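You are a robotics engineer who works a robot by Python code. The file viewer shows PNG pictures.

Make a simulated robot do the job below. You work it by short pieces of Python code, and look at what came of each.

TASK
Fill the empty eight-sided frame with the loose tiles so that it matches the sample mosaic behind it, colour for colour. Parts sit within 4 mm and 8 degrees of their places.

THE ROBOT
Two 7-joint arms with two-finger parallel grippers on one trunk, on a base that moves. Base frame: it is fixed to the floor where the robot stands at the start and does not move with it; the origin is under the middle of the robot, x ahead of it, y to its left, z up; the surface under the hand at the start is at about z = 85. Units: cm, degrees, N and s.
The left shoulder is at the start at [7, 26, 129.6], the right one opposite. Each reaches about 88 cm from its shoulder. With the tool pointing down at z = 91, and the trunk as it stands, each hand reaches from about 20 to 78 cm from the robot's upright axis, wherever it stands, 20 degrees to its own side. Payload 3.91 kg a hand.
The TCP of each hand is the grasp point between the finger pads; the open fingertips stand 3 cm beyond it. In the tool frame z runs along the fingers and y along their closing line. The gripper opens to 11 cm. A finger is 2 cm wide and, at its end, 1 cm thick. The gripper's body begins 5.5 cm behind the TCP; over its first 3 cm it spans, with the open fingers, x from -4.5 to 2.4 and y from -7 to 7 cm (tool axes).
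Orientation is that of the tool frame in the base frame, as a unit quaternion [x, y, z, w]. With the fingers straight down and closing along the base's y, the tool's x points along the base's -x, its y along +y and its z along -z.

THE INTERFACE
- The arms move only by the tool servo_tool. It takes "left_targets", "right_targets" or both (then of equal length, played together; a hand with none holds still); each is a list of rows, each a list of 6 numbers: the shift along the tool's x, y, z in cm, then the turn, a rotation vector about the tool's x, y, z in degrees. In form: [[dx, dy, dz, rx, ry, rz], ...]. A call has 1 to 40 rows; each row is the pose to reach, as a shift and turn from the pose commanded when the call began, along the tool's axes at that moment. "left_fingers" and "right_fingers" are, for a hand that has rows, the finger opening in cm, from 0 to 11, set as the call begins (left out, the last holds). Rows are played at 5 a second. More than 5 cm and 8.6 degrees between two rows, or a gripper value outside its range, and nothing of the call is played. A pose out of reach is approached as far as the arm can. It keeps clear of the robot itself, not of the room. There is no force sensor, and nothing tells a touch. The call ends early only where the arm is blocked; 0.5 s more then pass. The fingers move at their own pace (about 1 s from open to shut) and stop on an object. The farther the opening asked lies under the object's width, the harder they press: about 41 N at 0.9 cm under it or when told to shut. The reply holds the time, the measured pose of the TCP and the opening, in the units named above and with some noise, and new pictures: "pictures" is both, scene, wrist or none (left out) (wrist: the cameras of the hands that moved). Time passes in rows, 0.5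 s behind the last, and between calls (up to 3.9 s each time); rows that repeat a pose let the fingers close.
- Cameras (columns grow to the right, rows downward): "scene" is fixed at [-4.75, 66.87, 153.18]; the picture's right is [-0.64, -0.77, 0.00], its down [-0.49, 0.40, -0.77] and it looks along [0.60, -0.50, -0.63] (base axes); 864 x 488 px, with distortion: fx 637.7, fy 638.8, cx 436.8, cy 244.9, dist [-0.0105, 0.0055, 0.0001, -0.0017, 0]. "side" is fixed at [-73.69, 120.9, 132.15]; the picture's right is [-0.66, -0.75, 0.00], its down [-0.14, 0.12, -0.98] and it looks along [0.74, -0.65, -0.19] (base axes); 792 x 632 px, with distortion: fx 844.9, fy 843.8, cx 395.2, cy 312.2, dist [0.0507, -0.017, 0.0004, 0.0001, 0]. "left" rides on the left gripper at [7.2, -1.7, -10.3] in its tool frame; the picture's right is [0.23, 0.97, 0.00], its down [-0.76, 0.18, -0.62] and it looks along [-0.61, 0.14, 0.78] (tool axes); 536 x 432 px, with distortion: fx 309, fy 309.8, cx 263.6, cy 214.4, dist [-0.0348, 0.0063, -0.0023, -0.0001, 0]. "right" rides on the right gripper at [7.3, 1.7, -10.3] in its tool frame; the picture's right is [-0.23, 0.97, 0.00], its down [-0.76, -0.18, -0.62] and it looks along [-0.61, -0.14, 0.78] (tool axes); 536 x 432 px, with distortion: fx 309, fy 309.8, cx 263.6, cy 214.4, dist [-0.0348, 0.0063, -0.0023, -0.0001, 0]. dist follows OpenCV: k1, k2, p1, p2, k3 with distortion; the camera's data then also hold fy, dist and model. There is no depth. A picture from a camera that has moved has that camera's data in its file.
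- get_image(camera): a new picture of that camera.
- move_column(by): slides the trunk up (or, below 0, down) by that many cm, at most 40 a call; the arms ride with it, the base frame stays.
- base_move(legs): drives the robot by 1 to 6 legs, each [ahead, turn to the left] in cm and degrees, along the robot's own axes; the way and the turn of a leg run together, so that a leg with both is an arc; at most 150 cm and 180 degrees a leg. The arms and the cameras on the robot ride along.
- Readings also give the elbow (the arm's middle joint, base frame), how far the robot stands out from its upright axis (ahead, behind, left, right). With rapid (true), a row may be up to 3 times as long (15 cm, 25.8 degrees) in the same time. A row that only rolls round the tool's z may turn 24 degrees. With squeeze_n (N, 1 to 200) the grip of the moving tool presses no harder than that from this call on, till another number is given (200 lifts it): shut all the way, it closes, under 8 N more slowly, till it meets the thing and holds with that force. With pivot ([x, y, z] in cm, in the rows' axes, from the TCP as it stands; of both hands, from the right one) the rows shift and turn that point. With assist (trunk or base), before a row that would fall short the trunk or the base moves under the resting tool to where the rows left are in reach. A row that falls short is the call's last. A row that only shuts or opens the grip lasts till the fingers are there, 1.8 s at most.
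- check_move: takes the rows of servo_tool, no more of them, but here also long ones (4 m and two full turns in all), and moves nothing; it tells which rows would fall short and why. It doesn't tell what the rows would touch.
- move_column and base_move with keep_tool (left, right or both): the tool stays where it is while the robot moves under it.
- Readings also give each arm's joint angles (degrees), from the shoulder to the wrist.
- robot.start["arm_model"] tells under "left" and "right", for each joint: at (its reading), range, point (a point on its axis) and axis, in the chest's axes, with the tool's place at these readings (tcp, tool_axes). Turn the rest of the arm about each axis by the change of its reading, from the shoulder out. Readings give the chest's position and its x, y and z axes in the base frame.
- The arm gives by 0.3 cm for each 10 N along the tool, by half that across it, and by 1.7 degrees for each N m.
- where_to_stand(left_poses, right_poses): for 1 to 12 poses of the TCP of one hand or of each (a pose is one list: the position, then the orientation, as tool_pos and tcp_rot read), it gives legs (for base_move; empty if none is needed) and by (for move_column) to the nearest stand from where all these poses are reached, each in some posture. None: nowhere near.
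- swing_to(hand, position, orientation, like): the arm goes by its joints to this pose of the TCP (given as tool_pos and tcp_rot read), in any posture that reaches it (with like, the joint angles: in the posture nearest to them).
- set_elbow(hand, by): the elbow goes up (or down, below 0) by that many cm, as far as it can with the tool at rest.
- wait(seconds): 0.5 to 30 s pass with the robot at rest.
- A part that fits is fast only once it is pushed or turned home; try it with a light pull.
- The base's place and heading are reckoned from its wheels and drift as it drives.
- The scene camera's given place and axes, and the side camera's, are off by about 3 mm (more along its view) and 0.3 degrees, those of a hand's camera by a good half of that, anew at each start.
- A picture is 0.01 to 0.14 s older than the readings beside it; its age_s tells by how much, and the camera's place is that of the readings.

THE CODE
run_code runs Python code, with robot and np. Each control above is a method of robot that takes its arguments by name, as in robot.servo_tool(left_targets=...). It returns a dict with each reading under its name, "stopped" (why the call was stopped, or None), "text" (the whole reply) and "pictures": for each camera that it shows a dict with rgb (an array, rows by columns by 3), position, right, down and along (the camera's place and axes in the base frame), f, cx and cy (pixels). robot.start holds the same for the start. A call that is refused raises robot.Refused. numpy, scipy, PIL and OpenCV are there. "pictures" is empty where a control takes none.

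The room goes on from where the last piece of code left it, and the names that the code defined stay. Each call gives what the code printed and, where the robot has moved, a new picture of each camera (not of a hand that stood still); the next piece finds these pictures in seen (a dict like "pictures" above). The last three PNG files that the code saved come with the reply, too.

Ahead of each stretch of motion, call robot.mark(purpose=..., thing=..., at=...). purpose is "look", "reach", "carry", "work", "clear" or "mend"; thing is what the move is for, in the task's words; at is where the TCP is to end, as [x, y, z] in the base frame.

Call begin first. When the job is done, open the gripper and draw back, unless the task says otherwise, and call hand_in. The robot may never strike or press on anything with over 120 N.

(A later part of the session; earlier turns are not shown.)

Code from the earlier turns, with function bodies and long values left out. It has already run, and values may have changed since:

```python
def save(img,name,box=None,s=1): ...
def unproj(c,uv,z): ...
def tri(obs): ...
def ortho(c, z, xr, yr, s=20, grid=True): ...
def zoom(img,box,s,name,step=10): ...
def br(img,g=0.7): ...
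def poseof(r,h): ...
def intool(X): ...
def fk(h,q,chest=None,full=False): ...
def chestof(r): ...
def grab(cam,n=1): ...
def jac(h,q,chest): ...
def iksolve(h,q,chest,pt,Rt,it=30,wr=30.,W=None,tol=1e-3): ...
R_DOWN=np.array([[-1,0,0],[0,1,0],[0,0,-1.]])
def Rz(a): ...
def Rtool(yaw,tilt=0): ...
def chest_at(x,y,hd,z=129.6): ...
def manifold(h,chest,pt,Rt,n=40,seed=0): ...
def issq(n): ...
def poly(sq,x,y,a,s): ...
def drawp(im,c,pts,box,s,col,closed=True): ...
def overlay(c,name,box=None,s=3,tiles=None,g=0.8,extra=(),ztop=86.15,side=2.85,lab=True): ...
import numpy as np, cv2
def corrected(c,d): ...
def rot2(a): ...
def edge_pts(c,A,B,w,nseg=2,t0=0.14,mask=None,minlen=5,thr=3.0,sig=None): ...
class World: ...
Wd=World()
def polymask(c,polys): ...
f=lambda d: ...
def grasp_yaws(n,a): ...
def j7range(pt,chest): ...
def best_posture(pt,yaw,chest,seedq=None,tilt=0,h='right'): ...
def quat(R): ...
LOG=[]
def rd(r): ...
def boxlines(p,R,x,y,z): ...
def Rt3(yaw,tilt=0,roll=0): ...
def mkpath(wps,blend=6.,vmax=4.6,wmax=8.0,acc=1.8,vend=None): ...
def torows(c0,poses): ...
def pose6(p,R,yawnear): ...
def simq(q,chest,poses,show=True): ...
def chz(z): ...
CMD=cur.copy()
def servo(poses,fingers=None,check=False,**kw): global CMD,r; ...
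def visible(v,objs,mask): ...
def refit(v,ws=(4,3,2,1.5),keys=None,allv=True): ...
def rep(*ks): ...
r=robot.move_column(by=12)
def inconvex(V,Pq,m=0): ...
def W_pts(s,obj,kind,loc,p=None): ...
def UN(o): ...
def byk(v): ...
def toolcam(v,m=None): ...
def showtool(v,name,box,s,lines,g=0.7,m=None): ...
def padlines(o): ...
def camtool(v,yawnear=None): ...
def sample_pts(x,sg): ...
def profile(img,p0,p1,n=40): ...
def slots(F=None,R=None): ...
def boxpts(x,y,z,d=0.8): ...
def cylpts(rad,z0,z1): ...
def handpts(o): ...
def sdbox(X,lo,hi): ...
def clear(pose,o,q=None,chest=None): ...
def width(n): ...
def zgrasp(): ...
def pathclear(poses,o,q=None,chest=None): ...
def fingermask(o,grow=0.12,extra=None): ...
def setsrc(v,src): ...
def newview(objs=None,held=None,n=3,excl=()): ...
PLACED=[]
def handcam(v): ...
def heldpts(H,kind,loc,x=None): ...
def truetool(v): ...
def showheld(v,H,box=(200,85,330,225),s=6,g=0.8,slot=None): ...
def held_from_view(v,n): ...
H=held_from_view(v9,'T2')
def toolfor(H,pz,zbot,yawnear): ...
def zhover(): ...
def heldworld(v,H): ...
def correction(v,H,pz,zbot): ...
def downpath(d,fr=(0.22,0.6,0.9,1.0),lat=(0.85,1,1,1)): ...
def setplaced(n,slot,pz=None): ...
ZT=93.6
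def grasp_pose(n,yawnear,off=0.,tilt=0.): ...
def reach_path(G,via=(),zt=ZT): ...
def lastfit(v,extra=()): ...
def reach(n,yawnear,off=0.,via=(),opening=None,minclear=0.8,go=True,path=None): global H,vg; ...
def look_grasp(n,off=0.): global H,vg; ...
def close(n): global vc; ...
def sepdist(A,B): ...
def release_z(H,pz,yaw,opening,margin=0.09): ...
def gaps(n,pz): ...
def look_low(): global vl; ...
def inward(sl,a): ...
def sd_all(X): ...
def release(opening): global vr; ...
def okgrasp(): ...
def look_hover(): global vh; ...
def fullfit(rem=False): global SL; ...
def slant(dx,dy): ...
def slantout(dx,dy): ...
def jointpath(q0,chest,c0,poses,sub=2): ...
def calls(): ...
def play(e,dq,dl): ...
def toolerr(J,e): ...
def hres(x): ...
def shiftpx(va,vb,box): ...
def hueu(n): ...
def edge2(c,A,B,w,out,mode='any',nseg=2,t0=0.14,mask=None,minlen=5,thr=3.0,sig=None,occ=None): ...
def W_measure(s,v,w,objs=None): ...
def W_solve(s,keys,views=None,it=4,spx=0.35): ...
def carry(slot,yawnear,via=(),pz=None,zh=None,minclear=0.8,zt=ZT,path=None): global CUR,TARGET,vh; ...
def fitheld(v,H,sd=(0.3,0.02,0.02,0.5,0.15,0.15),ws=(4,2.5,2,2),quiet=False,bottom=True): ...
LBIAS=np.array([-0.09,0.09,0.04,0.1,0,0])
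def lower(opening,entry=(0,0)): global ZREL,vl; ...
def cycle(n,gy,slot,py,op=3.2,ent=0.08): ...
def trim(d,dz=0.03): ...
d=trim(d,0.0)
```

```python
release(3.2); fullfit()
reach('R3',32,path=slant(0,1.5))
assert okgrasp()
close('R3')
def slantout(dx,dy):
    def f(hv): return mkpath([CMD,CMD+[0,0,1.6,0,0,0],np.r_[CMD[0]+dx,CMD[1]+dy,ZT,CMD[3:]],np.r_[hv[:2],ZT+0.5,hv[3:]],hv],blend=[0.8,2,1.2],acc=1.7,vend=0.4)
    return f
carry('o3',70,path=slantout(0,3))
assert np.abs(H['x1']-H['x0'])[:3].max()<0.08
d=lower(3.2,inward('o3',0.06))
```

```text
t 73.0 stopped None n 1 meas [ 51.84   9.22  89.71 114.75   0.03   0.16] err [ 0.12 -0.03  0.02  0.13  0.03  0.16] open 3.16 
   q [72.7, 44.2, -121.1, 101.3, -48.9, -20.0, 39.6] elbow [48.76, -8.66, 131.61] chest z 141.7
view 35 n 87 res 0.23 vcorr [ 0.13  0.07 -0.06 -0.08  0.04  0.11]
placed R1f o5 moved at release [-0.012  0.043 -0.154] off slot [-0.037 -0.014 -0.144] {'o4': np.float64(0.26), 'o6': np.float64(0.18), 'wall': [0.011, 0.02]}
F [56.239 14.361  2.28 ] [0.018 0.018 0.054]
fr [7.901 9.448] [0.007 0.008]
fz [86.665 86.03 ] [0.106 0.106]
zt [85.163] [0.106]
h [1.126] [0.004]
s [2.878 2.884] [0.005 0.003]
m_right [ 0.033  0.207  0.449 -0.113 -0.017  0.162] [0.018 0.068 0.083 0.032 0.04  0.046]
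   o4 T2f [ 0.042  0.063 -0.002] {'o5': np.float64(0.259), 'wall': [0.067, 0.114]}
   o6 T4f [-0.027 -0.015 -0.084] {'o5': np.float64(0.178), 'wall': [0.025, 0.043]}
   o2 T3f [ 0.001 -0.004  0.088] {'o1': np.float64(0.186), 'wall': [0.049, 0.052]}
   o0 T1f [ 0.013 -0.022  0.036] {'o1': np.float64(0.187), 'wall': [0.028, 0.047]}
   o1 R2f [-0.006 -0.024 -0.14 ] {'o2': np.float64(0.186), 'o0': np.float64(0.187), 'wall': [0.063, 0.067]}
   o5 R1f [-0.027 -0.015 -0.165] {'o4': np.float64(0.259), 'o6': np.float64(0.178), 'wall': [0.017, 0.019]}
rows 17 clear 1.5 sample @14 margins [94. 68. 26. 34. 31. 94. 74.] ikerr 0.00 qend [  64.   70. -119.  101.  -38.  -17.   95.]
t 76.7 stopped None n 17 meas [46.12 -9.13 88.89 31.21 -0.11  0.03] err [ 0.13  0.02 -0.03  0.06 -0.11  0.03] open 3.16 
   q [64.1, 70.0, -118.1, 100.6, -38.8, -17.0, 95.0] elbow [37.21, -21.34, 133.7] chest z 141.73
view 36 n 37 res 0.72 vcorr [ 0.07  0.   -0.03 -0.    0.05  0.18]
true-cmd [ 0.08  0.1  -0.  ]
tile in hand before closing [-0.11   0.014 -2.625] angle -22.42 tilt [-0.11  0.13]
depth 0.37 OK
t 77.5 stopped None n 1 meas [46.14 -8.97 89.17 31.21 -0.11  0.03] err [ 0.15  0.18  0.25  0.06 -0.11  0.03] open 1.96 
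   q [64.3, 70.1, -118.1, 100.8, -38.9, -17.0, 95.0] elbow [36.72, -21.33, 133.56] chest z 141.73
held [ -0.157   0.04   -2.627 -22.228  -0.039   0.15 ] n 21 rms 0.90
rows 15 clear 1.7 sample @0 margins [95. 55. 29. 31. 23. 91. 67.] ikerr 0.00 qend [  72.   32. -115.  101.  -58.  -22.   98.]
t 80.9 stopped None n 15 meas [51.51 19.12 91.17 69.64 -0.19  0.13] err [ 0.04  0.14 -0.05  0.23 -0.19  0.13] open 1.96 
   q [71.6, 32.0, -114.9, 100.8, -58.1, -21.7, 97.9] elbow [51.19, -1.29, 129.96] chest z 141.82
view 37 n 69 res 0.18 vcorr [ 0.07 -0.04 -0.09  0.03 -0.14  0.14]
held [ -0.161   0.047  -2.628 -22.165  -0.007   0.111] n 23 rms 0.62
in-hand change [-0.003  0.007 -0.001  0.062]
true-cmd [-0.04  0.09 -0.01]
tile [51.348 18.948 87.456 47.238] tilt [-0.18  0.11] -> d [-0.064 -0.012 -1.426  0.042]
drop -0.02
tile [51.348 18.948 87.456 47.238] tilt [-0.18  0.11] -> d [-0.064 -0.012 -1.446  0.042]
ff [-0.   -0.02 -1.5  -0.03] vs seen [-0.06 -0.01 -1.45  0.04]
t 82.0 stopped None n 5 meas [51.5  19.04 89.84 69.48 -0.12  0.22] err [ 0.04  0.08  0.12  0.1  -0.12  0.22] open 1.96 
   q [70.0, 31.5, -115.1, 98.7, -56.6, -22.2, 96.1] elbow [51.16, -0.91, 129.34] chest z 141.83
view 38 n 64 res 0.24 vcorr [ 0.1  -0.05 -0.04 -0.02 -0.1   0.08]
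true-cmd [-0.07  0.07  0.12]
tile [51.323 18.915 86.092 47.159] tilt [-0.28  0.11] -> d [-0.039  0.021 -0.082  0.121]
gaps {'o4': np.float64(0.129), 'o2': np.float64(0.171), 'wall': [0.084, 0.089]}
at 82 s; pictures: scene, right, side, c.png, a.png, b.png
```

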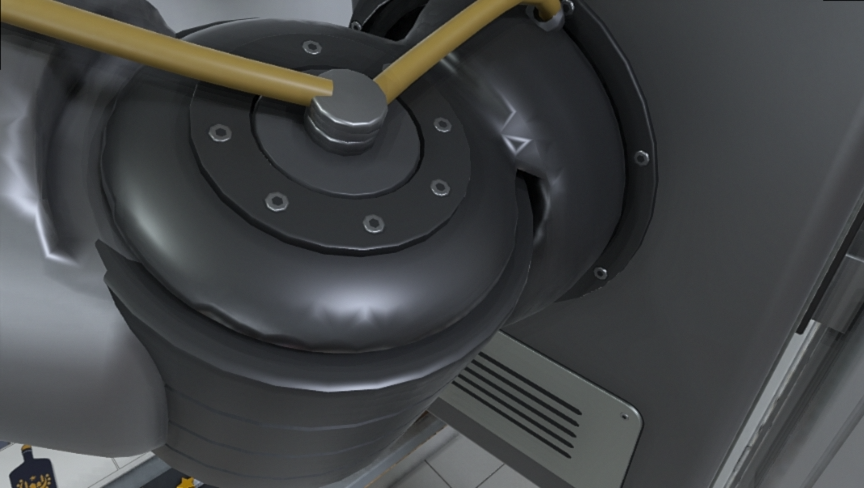

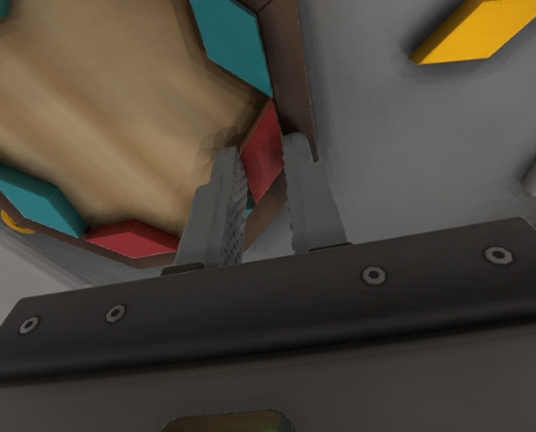

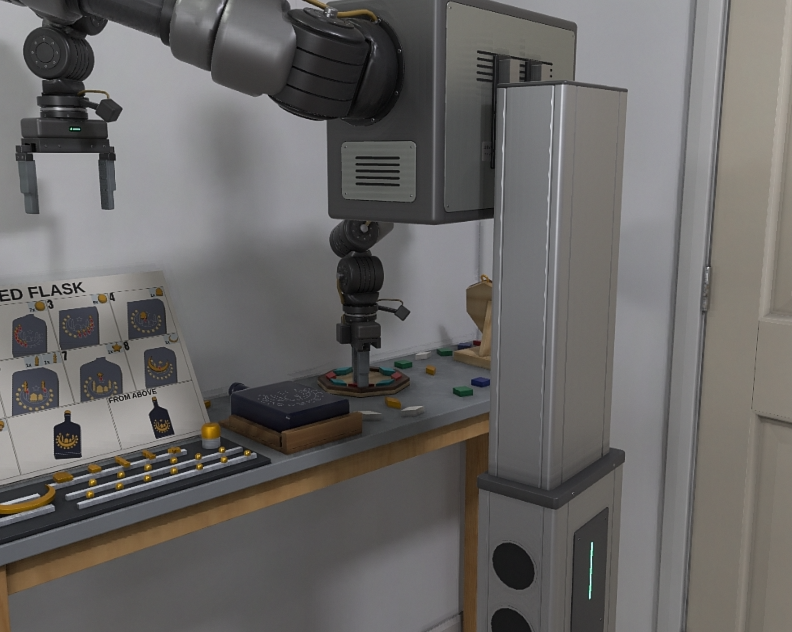

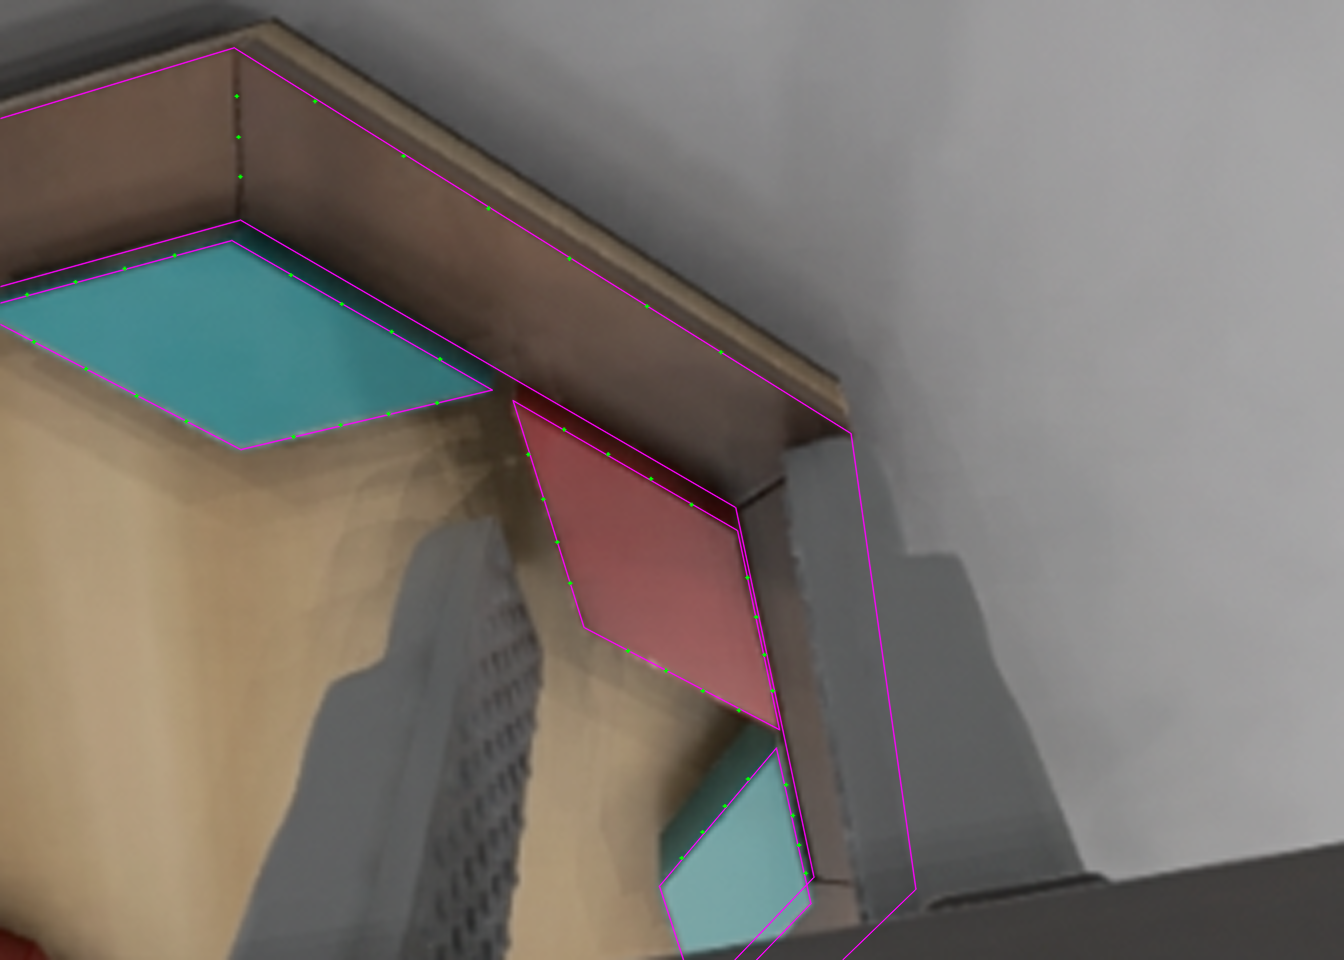

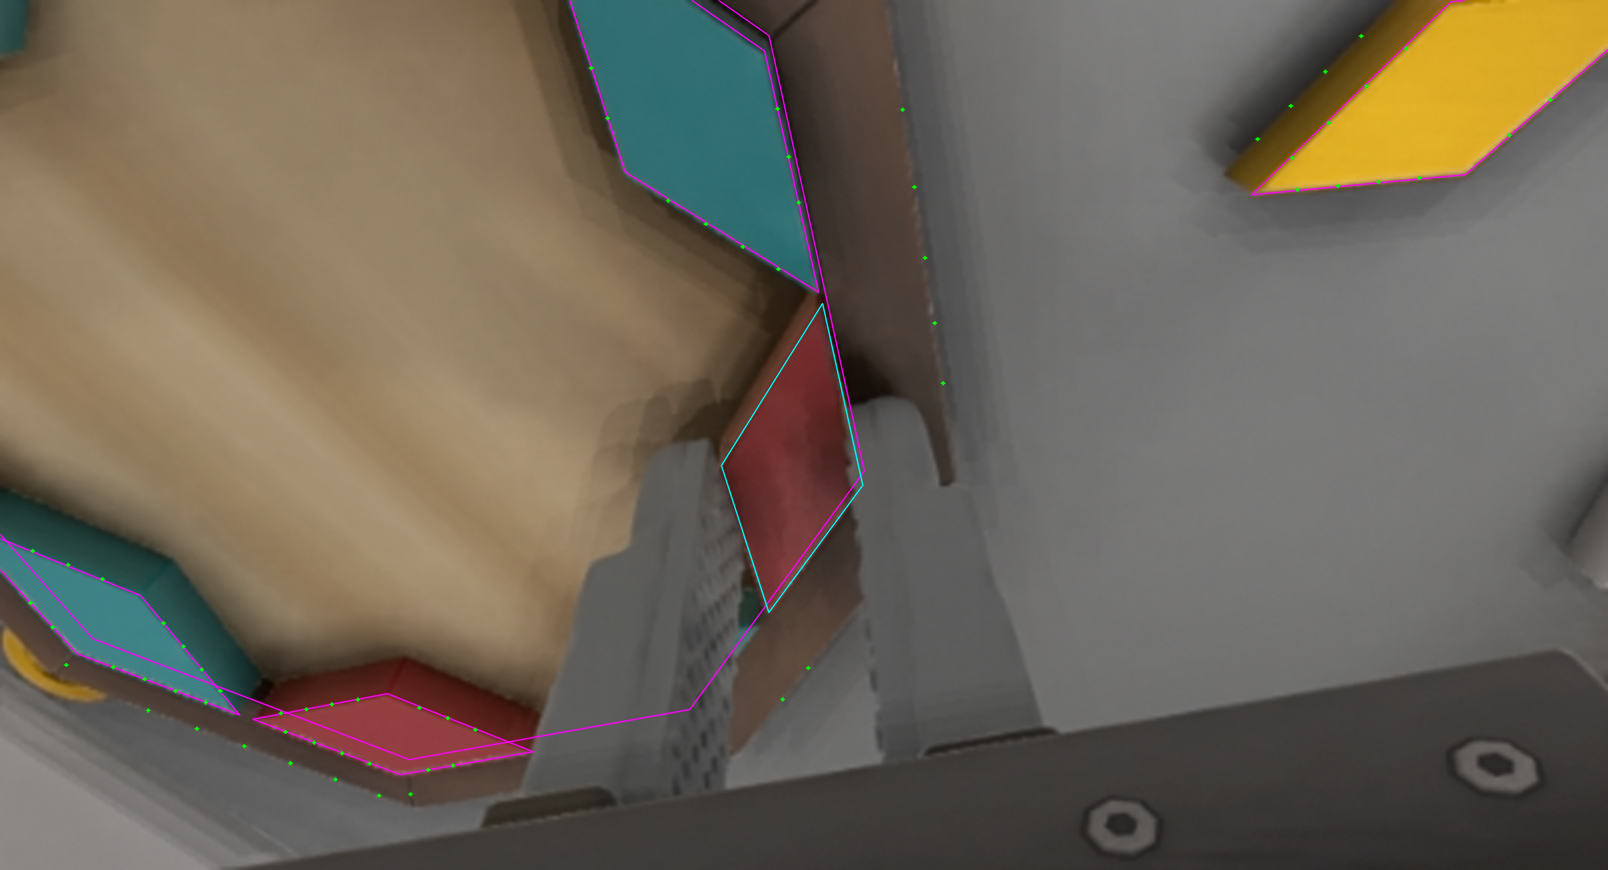

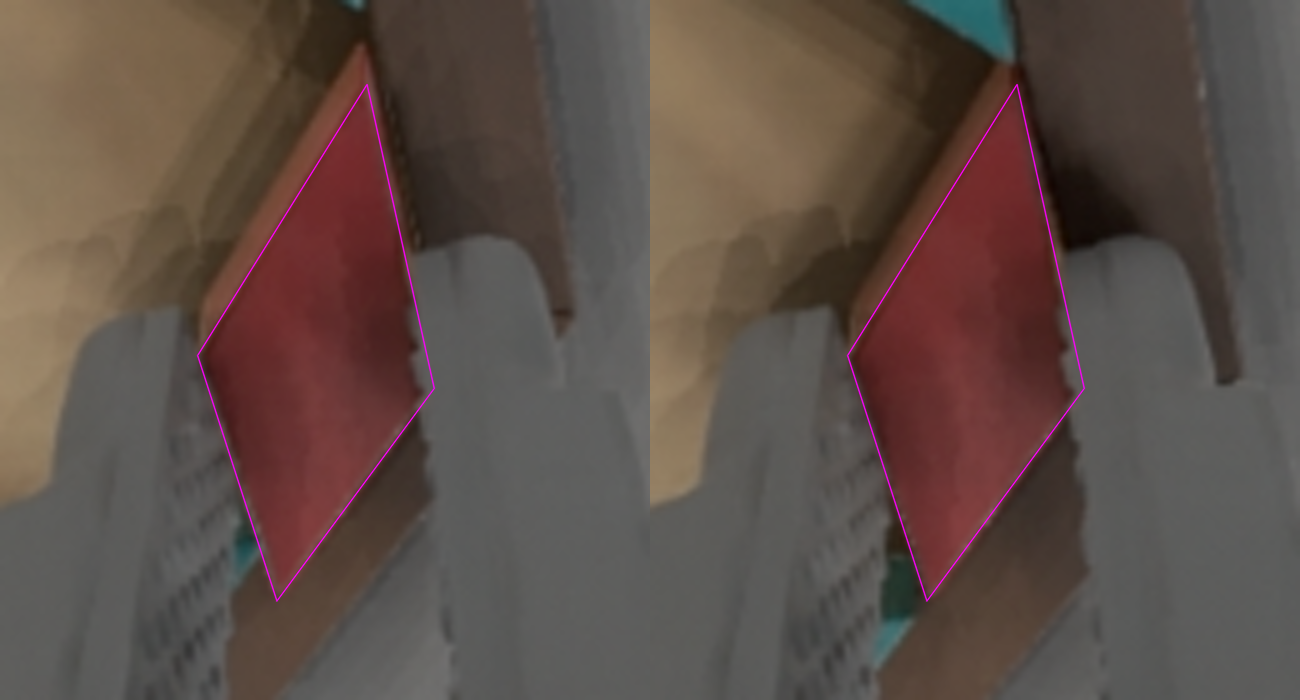

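```python
release(3.2)
reach('Y2',17,go=False); reach('Y2',152,go=False)
d=cycle('Y3',-7,'s0',25)
```

```text
t 82.8 stopped None n 1 meas [51.37 19.09 89.78 69.48 -0.19  0.13] err [-0.09  0.13  0.06  0.1  -0.19  0.13] open 3.17 
   q [69.9, 31.4, -115.1, 98.5, -56.5, -22.2, 96.0] elbow [51.19, -0.87, 128.75] chest z 141.82
view 39 n 77 res 0.24 vcorr [-0.03 -0.07  0.04 -0.04 -0.1   0.1 ]
placed R3f o3 moved at release [0.005 0.026 0.541] off slot [0.045 0.005 0.42 ] {'o4': np.float64(0.154), 'o2': np.float64(0.152), 'wall': [0.046, 0.086]}
rows 13 clear 9.7 flask @12 margins [97. 55. 32. 24. 15. 78.  5.] ikerr 0.00 qend [  61.   32. -112.  112.  -63.  -37.  161.]
rows 17 clear 9.7 flask @16 margins [95. 51. 21. 24. 23. 81. 73.] ikerr 0.00 qend [  69.   28. -126.  113.  -53.  -34.   29.]
rows 16 clear 7.0 sample @12 margins [96. 55. 32. 39. 23. 93. 32.] ikerr 0.00 qend [  64.   58. -109.   91.  -49.  -14.  138.]
t 86.4 stopped None n 16 meas [54.29 -2.57 88.96 -6.77 -0.01  0.11] err [ 0.16  0.04  0.04  0.27 -0.01  0.11] open 3.17 
   q [63.8, 57.7, -108.3, 90.4, -49.3, -14.0, 137.8] elbow [42.62, -16.09, 131.0] chest z 141.76
view 40 n 40 res 0.44 vcorr [ 0.   -0.1   0.05  0.06  0.07 -0.28]
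true-cmd [ 0.11  0.07 -0.07]
tile in hand before closing [-0.122 -0.014 -2.563] angle -23.03 tilt [ 0.25 -0.11]
depth 0.44 OK
t 87.2 stopped None n 1 meas [54.33 -2.64 89.03 -7.22  0.11  0.12] err [ 0.2  -0.03  0.11 -0.19  0.11  0.12] open 1.98 
   q [63.8, 57.7, -108.2, 90.4, -49.4, -14.0, 138.3] elbow [42.64, -15.79, 131.0] chest z 141.76
held [ -0.166   0.026  -2.573 -22.502   0.011  -0.107] n 25 rms 0.61
rows 13 clear 4.9 arm_backwall @9 margins [ 96.  59.  38.  46.  22. 100.  32.] ikerr 0.00 qend [  71.   36. -109.   86.  -59.  -13.  125.]
t 90.2 stopped None n 13 meas [59.38 14.45 91.18 24.71 -0.06  0.25] err [ 0.1   0.02  0.02  0.03 -0.06  0.25] open 1.98 
   q [71.5, 35.7, -109.8, 86.1, -58.2, -13.0, 125.9] elbow [50.81, -3.23, 130.42] chest z 141.6
view 41 n 89 res 0.21 vcorr [-0.03 -0.07 -0.1   0.11  0.23  0.12]
held [ -0.173   0.035  -2.571 -22.411  -0.011  -0.099] n 25 rms 0.59
in-hand change [-0.007  0.009  0.002  0.09 ]
true-cmd [-0.04  0.02  0.03]
tile [59.091 14.413 87.498  2.311] tilt [-0.07 -0.12] -> d [-0.061  0.059 -1.468 -0.031]
drop -0.02
tile [59.091 14.413 87.498  2.311] tilt [-0.07 -0.12] -> d [-0.061  0.059 -1.488 -0.031]
ff [-0.01 -0.01 -1.5  -0.05] vs seen [-0.06  0.06 -1.49 -0.03]
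t 91.3 stopped None n 5 meas [59.33 14.46 89.84 24.71 -0.17  0.27] err [ 0.06  0.04  0.17  0.07 -0.17  0.27] open 1.98 
   q [70.0, 35.0, -110.0, 84.1, -56.9, -13.3, 124.7] elbow [50.63, -2.81, 129.41] chest z 141.6
view 42 n 73 res 0.21 vcorr [-0.04 -0.1  -0.15  0.14  0.19  0.09]
true-cmd [-0.13  0.01  0.21]
tile [58.995 14.389 86.177  2.276] tilt [-0.18 -0.06] -> d [ 0.035  0.083 -0.167  0.004]
gaps {'o0': np.float64(0.237), 'wall': [2.261, 2.324]}
at 91 s; pictures: scene, right, side, c.png, a.png, b.png
```

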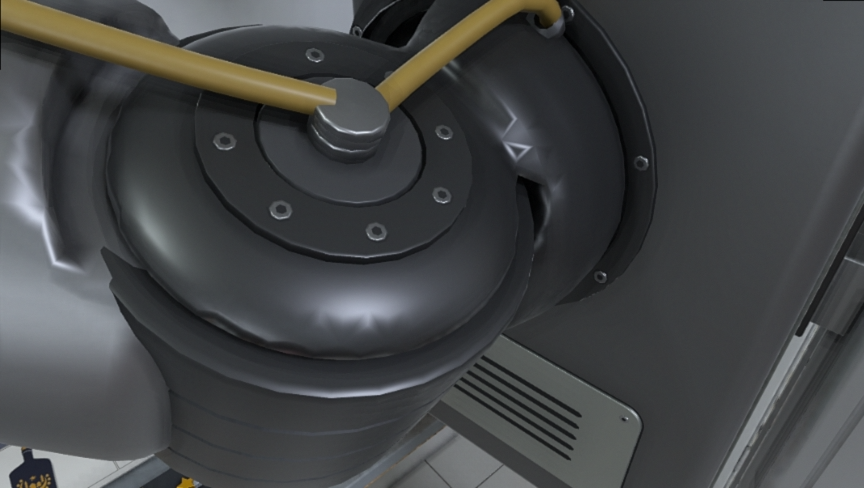

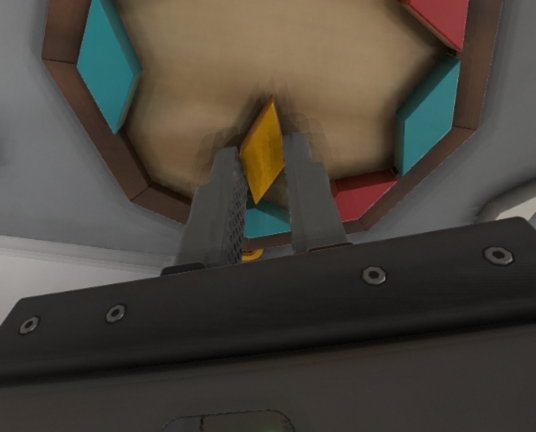

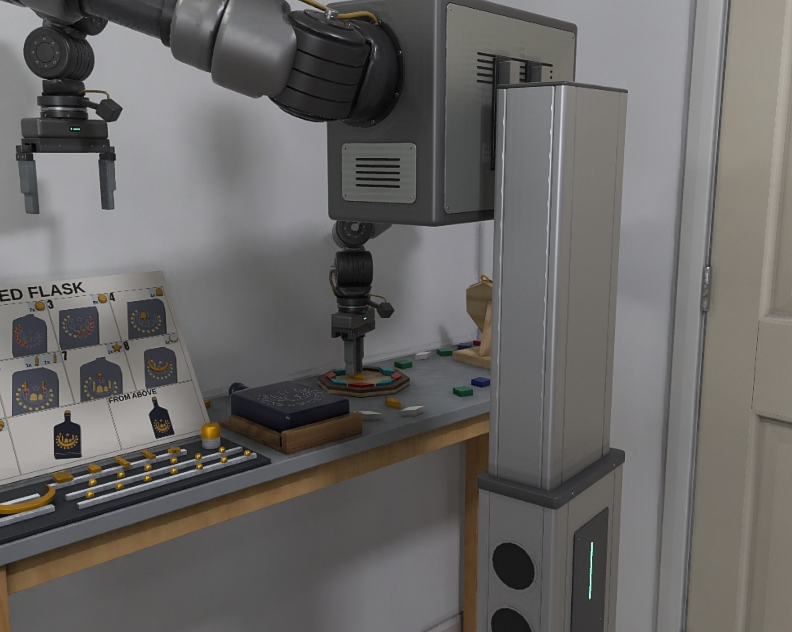

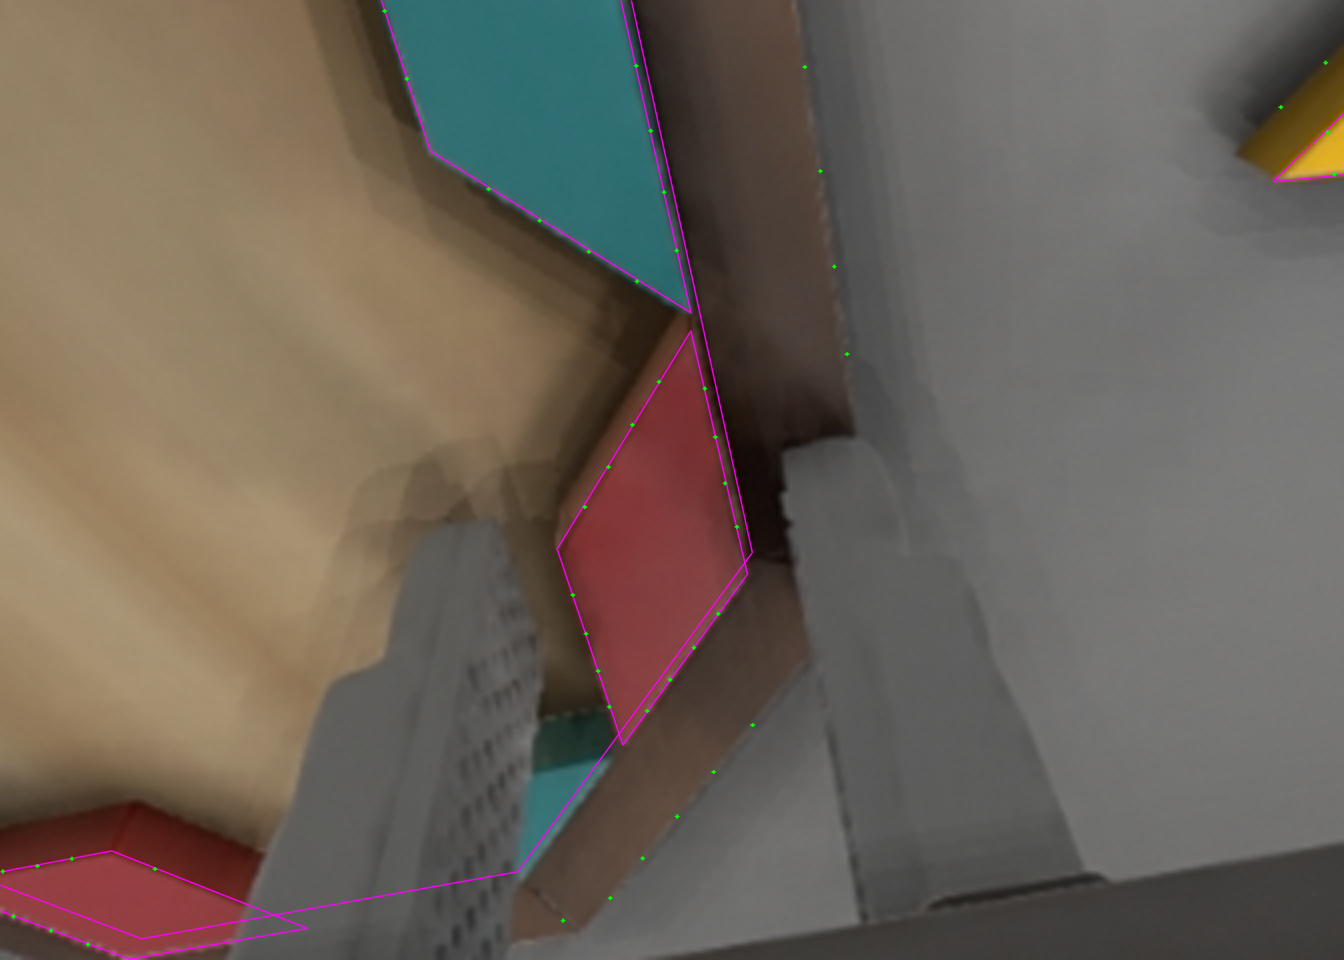

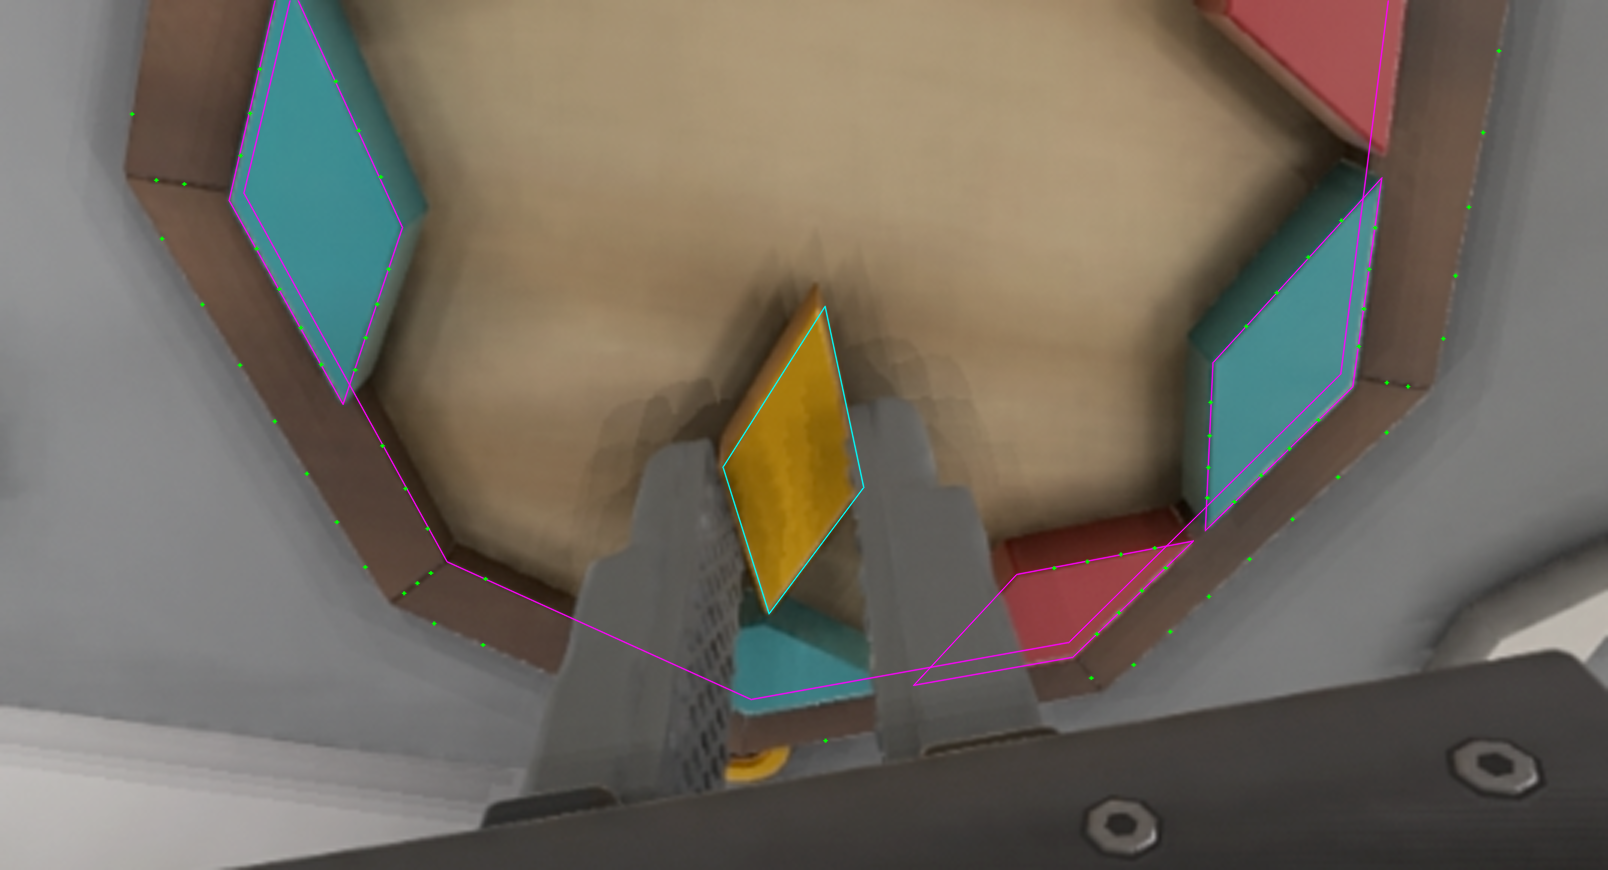

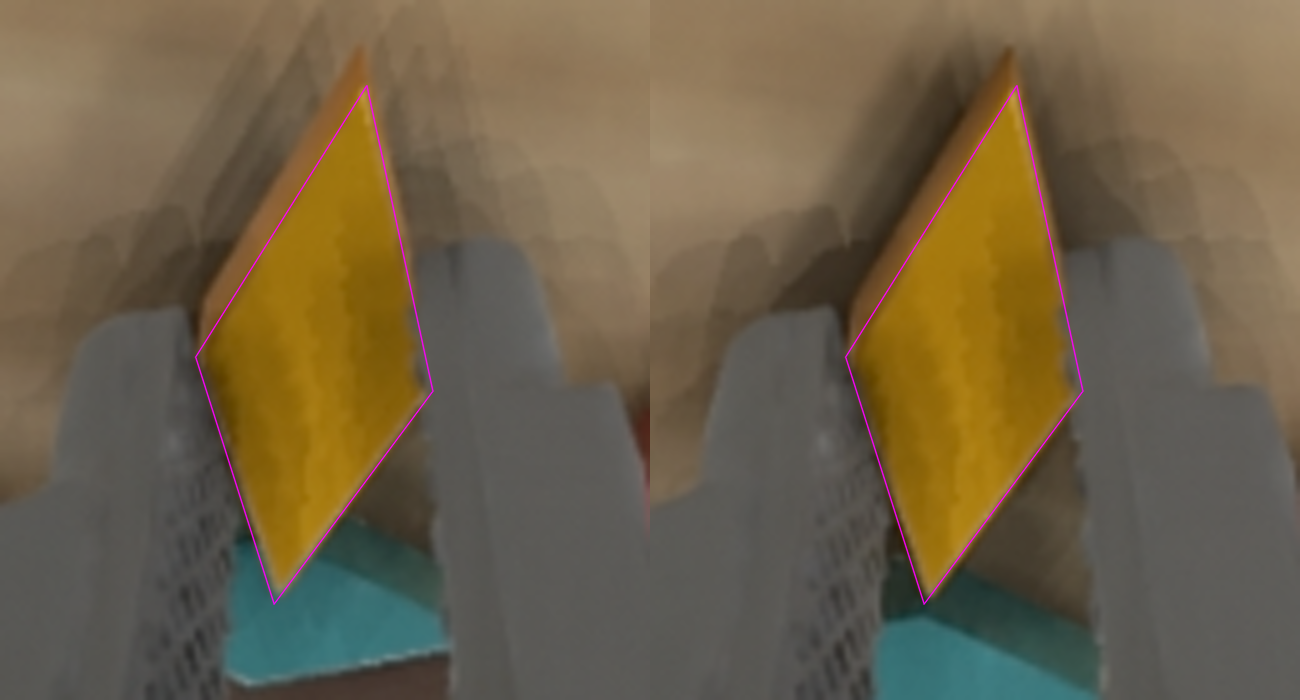

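```python
def adopt(v,held,objs,cmd):
    v.pop('all',None); v.pop('r',None); v['cmd']=cmd.copy(); v['orig']={k:np.array(v[k]) for k in('position','right','down','along')}; setsrc(v,'mix')
    ex=np.r_[heldpts(held,'t',UN(held['n'])*1.15),heldpts(held,'b',UN(held['n'])*1.15)]@R_DOWN
    mask=fingermask(v['rd']['right_opening'],extra=ex)
    return Wd.add(v,visible(v,objs,mask),mask,sd=(0.08,0.12))
def closed_fit(n):
    adopt(vc,H,[o for o in vg['objs'] if o!=n],vg['cmd'])
    # start from the open-grip view's fitted pose; only what both pictures share tells the change
    cg=Wd.cam(vg); pg,Rg=truetool(vg)
    for k in('position','right','down','along'): vc[k]=np.array(vg[k])
    k='v_%d'%vc['id']; Wd.set(k,Wd.p['v_%d'%vg['id']],[0.07]*3+[0.05]*3)
    for w in(3,2,1.5): Wd.measure(vc,w); Wd.solve([k],it=1)
    pc,Rc_=truetool(vc); nres=len(Wd.vres(vc,Wd.p)); print('settle while closing',np.array2string(pc-pg,precision=3),'n',nres,vc['objs'])
    L=(np.r_[Wd.p[n][:2],Wd.p['zt'][0]+Wd.p['h'][0]]-pc)@Rc_
    H['mu'][0]=L[0]; H['mu'][2]=L[2]; H['mu'][1]=0.012; print('mu',np.array2string(H['mu'],precision=3))
    Wd.meas[vc['id']]={}
    vc['objs']=[]
    fitheld(vc,H); H['x0']=H['x'].copy()
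closed_fit('Y3'); xb=fitheld(vh,H).copy(); xc=fitheld(vl,H).copy(); H['x']=(H['x0']+xb+xc)/3
d=correction(vl,H,TARGET,Wd.p['fz'][1])
```

```text
settle while closing [ 0.067 -0.02   0.104] n 23 ['T4f', 'F']
mu [ -0.19    0.012  -2.668 -22.5     0.     -0.108]
held [ -0.133   0.032  -2.673 -22.272   0.005  -0.108] n 25 rms 0.42
held [ -0.138   0.039  -2.67  -22.2    -0.019  -0.102] n 24 rms 0.44
held [ -0.128   0.037  -2.668 -22.038  -0.024  -0.108] n 24 rms 0.40
tile [59.012 14.403 86.079  2.562] tilt [-0.18 -0.05] -> d [ 0.018  0.069 -0.049 -0.282]
at 91 s; pictures: none, as the robot has not moved
```

```python
def close(n):
    global vc
    servo([CMD],fingers=width(n)-0.55)
    vc=grab('right',3); vc['cam']='right'; vc['rd']=LOG[-1]
    closed_fit(n)
    assert abs(r['right_opening']-(width(n)-0.06))<0.15,'grip'
def look_hover():
    global vh
    vh=newview(held=H); lastfit(vh,PLACED[-1:])
    fitheld(vh,H); dx=H['x']-H['x0']; H['x1']=H['x'].copy()
    print('in-hand change',np.array2string(dx[:4],precision=3))
    if np.abs(dx[:3]).max()<0.08 and abs(dx[3])<1.5: H['x']=(H['x']+H['x0'])/2
    pt,RH=truetool(vh); print('true-cmd',pt-CMD[:3])
    d=correction(vh,H,TARGET,Wd.p['fz'][1])
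    ex=[np.c_[poly(issq(H['n']),*TARGET,Wd.p['s'][1]),np.full(4,Wd.p['fz'][1]+Wd.p['h'][0])]]
    Wd.show(vh,'a.png',(0,0,536,290),3,extra=ex); save(np.concatenate([showheld(vc,dict(H,x=H['x0'],M=[]),s=5),showheld(vh,dict(H,x=H['x1']),s=5)],1),'b.png')
_rz=release_z
def release_z(*a,**k): return max(_rz(*a,**k),Wd.p['fz'][1]+0.05)
ZREL=Wd.p['fz'][1]+0.05
d=trim(np.array([0.0,0.02,0,-0.2]),0.15)
```

```text
t 92.1 stopped None n 3 meas [59.37 14.48 89.89 24.71 -0.06  0.25] err [ 0.1   0.04  0.07  0.27 -0.06  0.25] open 1.98 
   q [70.1, 35.1, -109.9, 84.1, -57.0, -13.2, 124.7] elbow [50.57, -2.99, 129.4] chest z 141.59
view 44 n 72 res 0.21 vcorr [-0.05 -0.1  -0.15  0.13  0.2   0.14]
true-cmd [-0.09 -0.01  0.12]
tile [59.051 14.413 86.139  2.533] tilt [-0.11 -0.06] -> d [-0.021  0.059 -0.059 -0.253]
gaps {'o0': np.float64(0.172), 'wall': [2.222, 2.259]}
at 92 s; pictures: scene, side, a.png, b.png
```

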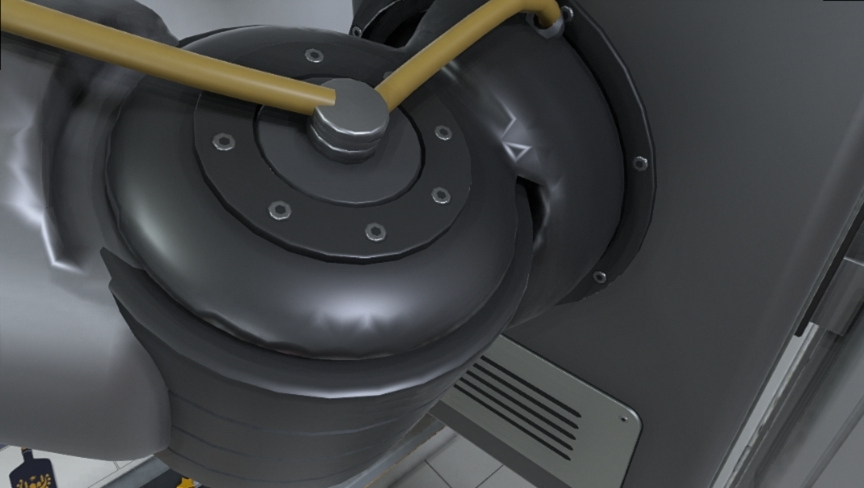

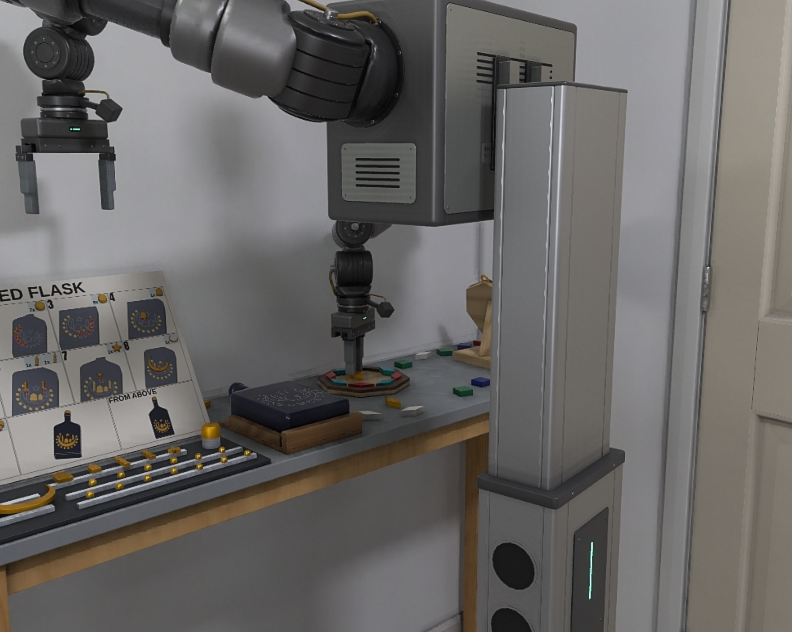

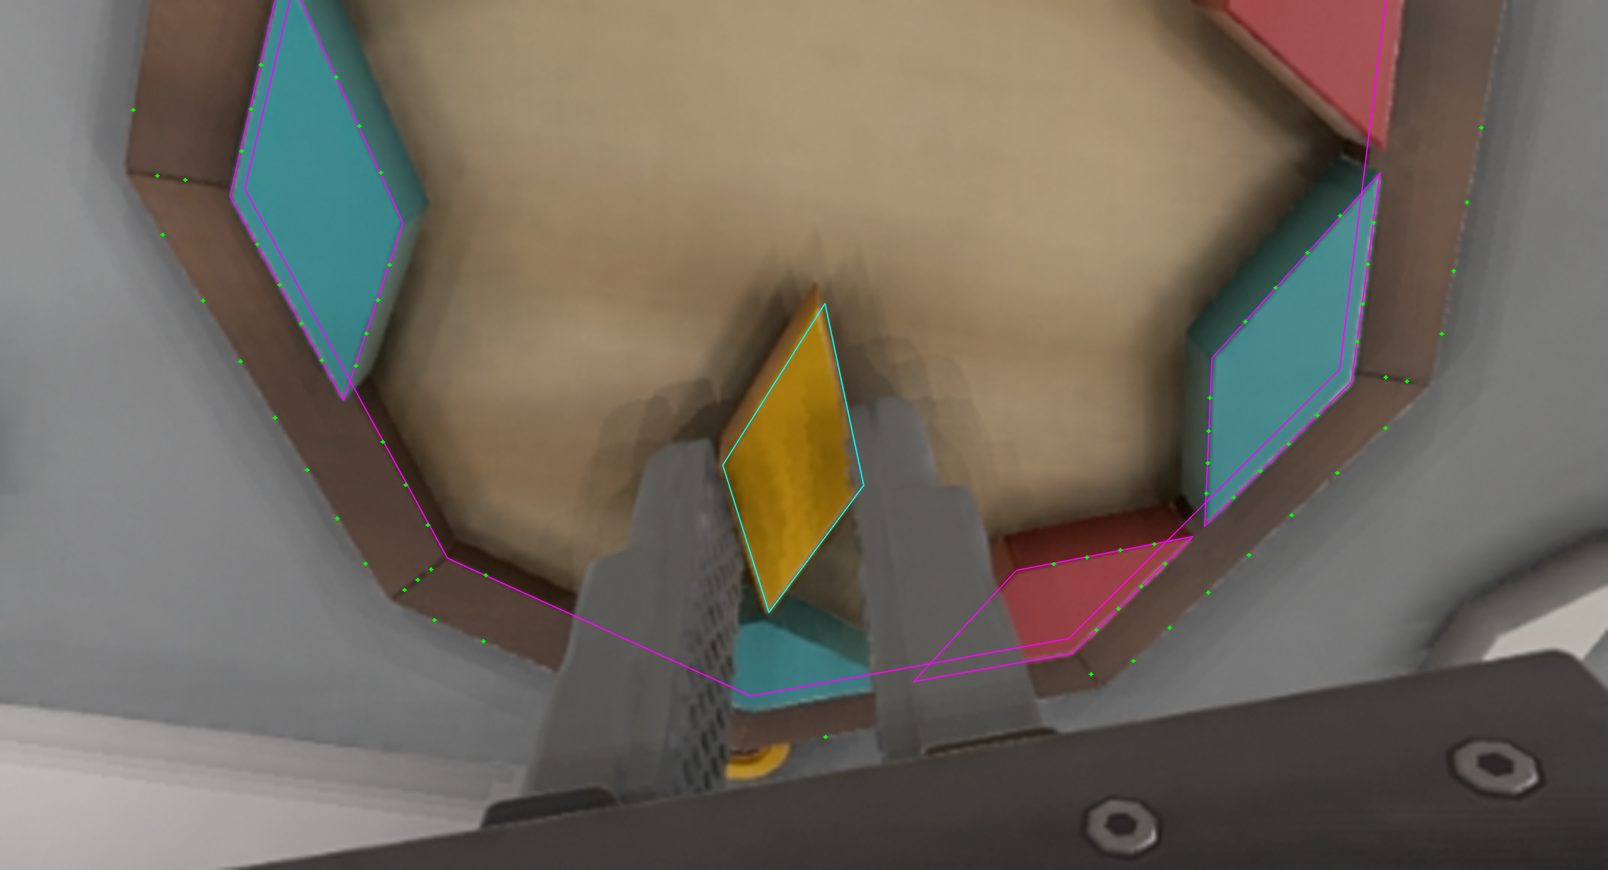

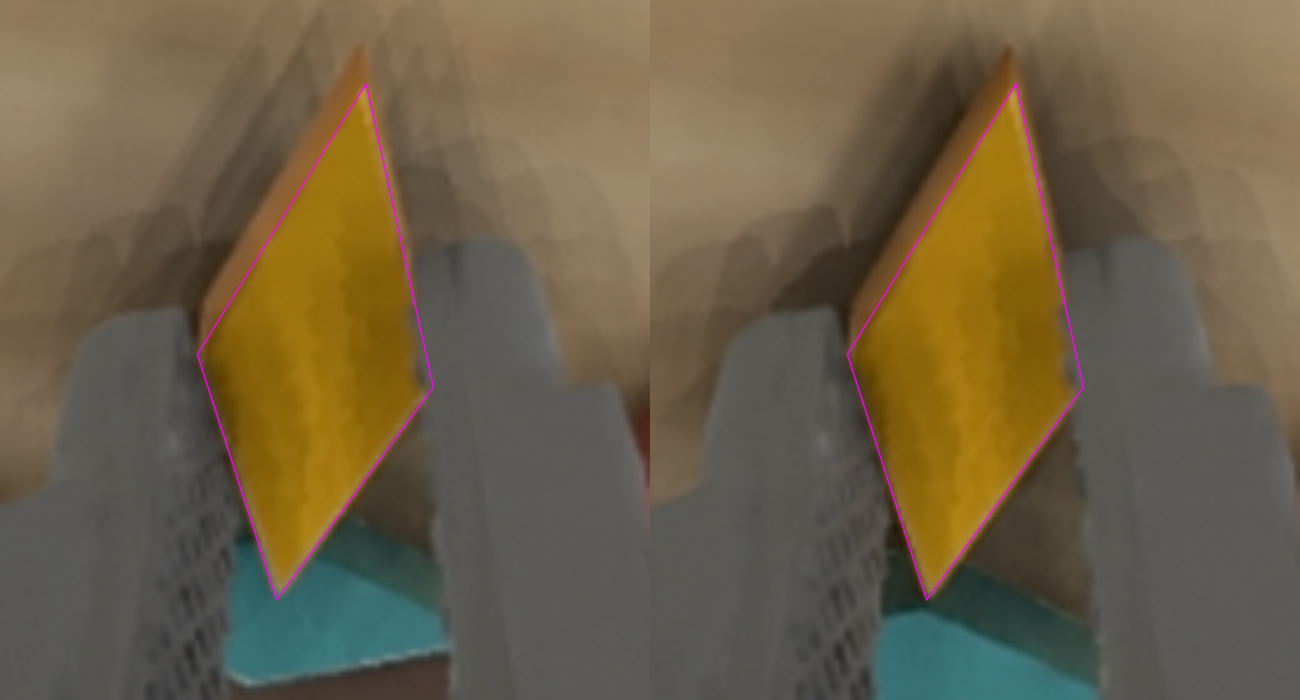

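```python
import inspect
d=trim(np.array([-0.02,0.06,0,-0.2]),-0.03)
```

```text
t 92.7 stopped None n 3 meas [59.23 14.71 89.79 24.13 -0.11  0.02] err [-0.02  0.21  0.   -0.11 -0.11  0.02] open 1.98 
   q [69.9, 34.9, -109.7, 84.0, -57.1, -13.3, 125.2] elbow [50.68, -2.84, 129.33] chest z 141.59
view 45 n 72 res 0.18 vcorr [-0.13  0.02 -0.12  0.1   0.13 -0.03]
true-cmd [-0.08  0.1   0.1 ]
tile [59.042 14.581 86.094  2.079] tilt [-0.12 -0.1 ] -> d [-0.012 -0.109 -0.014  0.201]
gaps {'o0': np.float64(0.212), 'wall': [2.204, 2.28]}
at 93 s; pictures: scene, side, a.png, b.png
```

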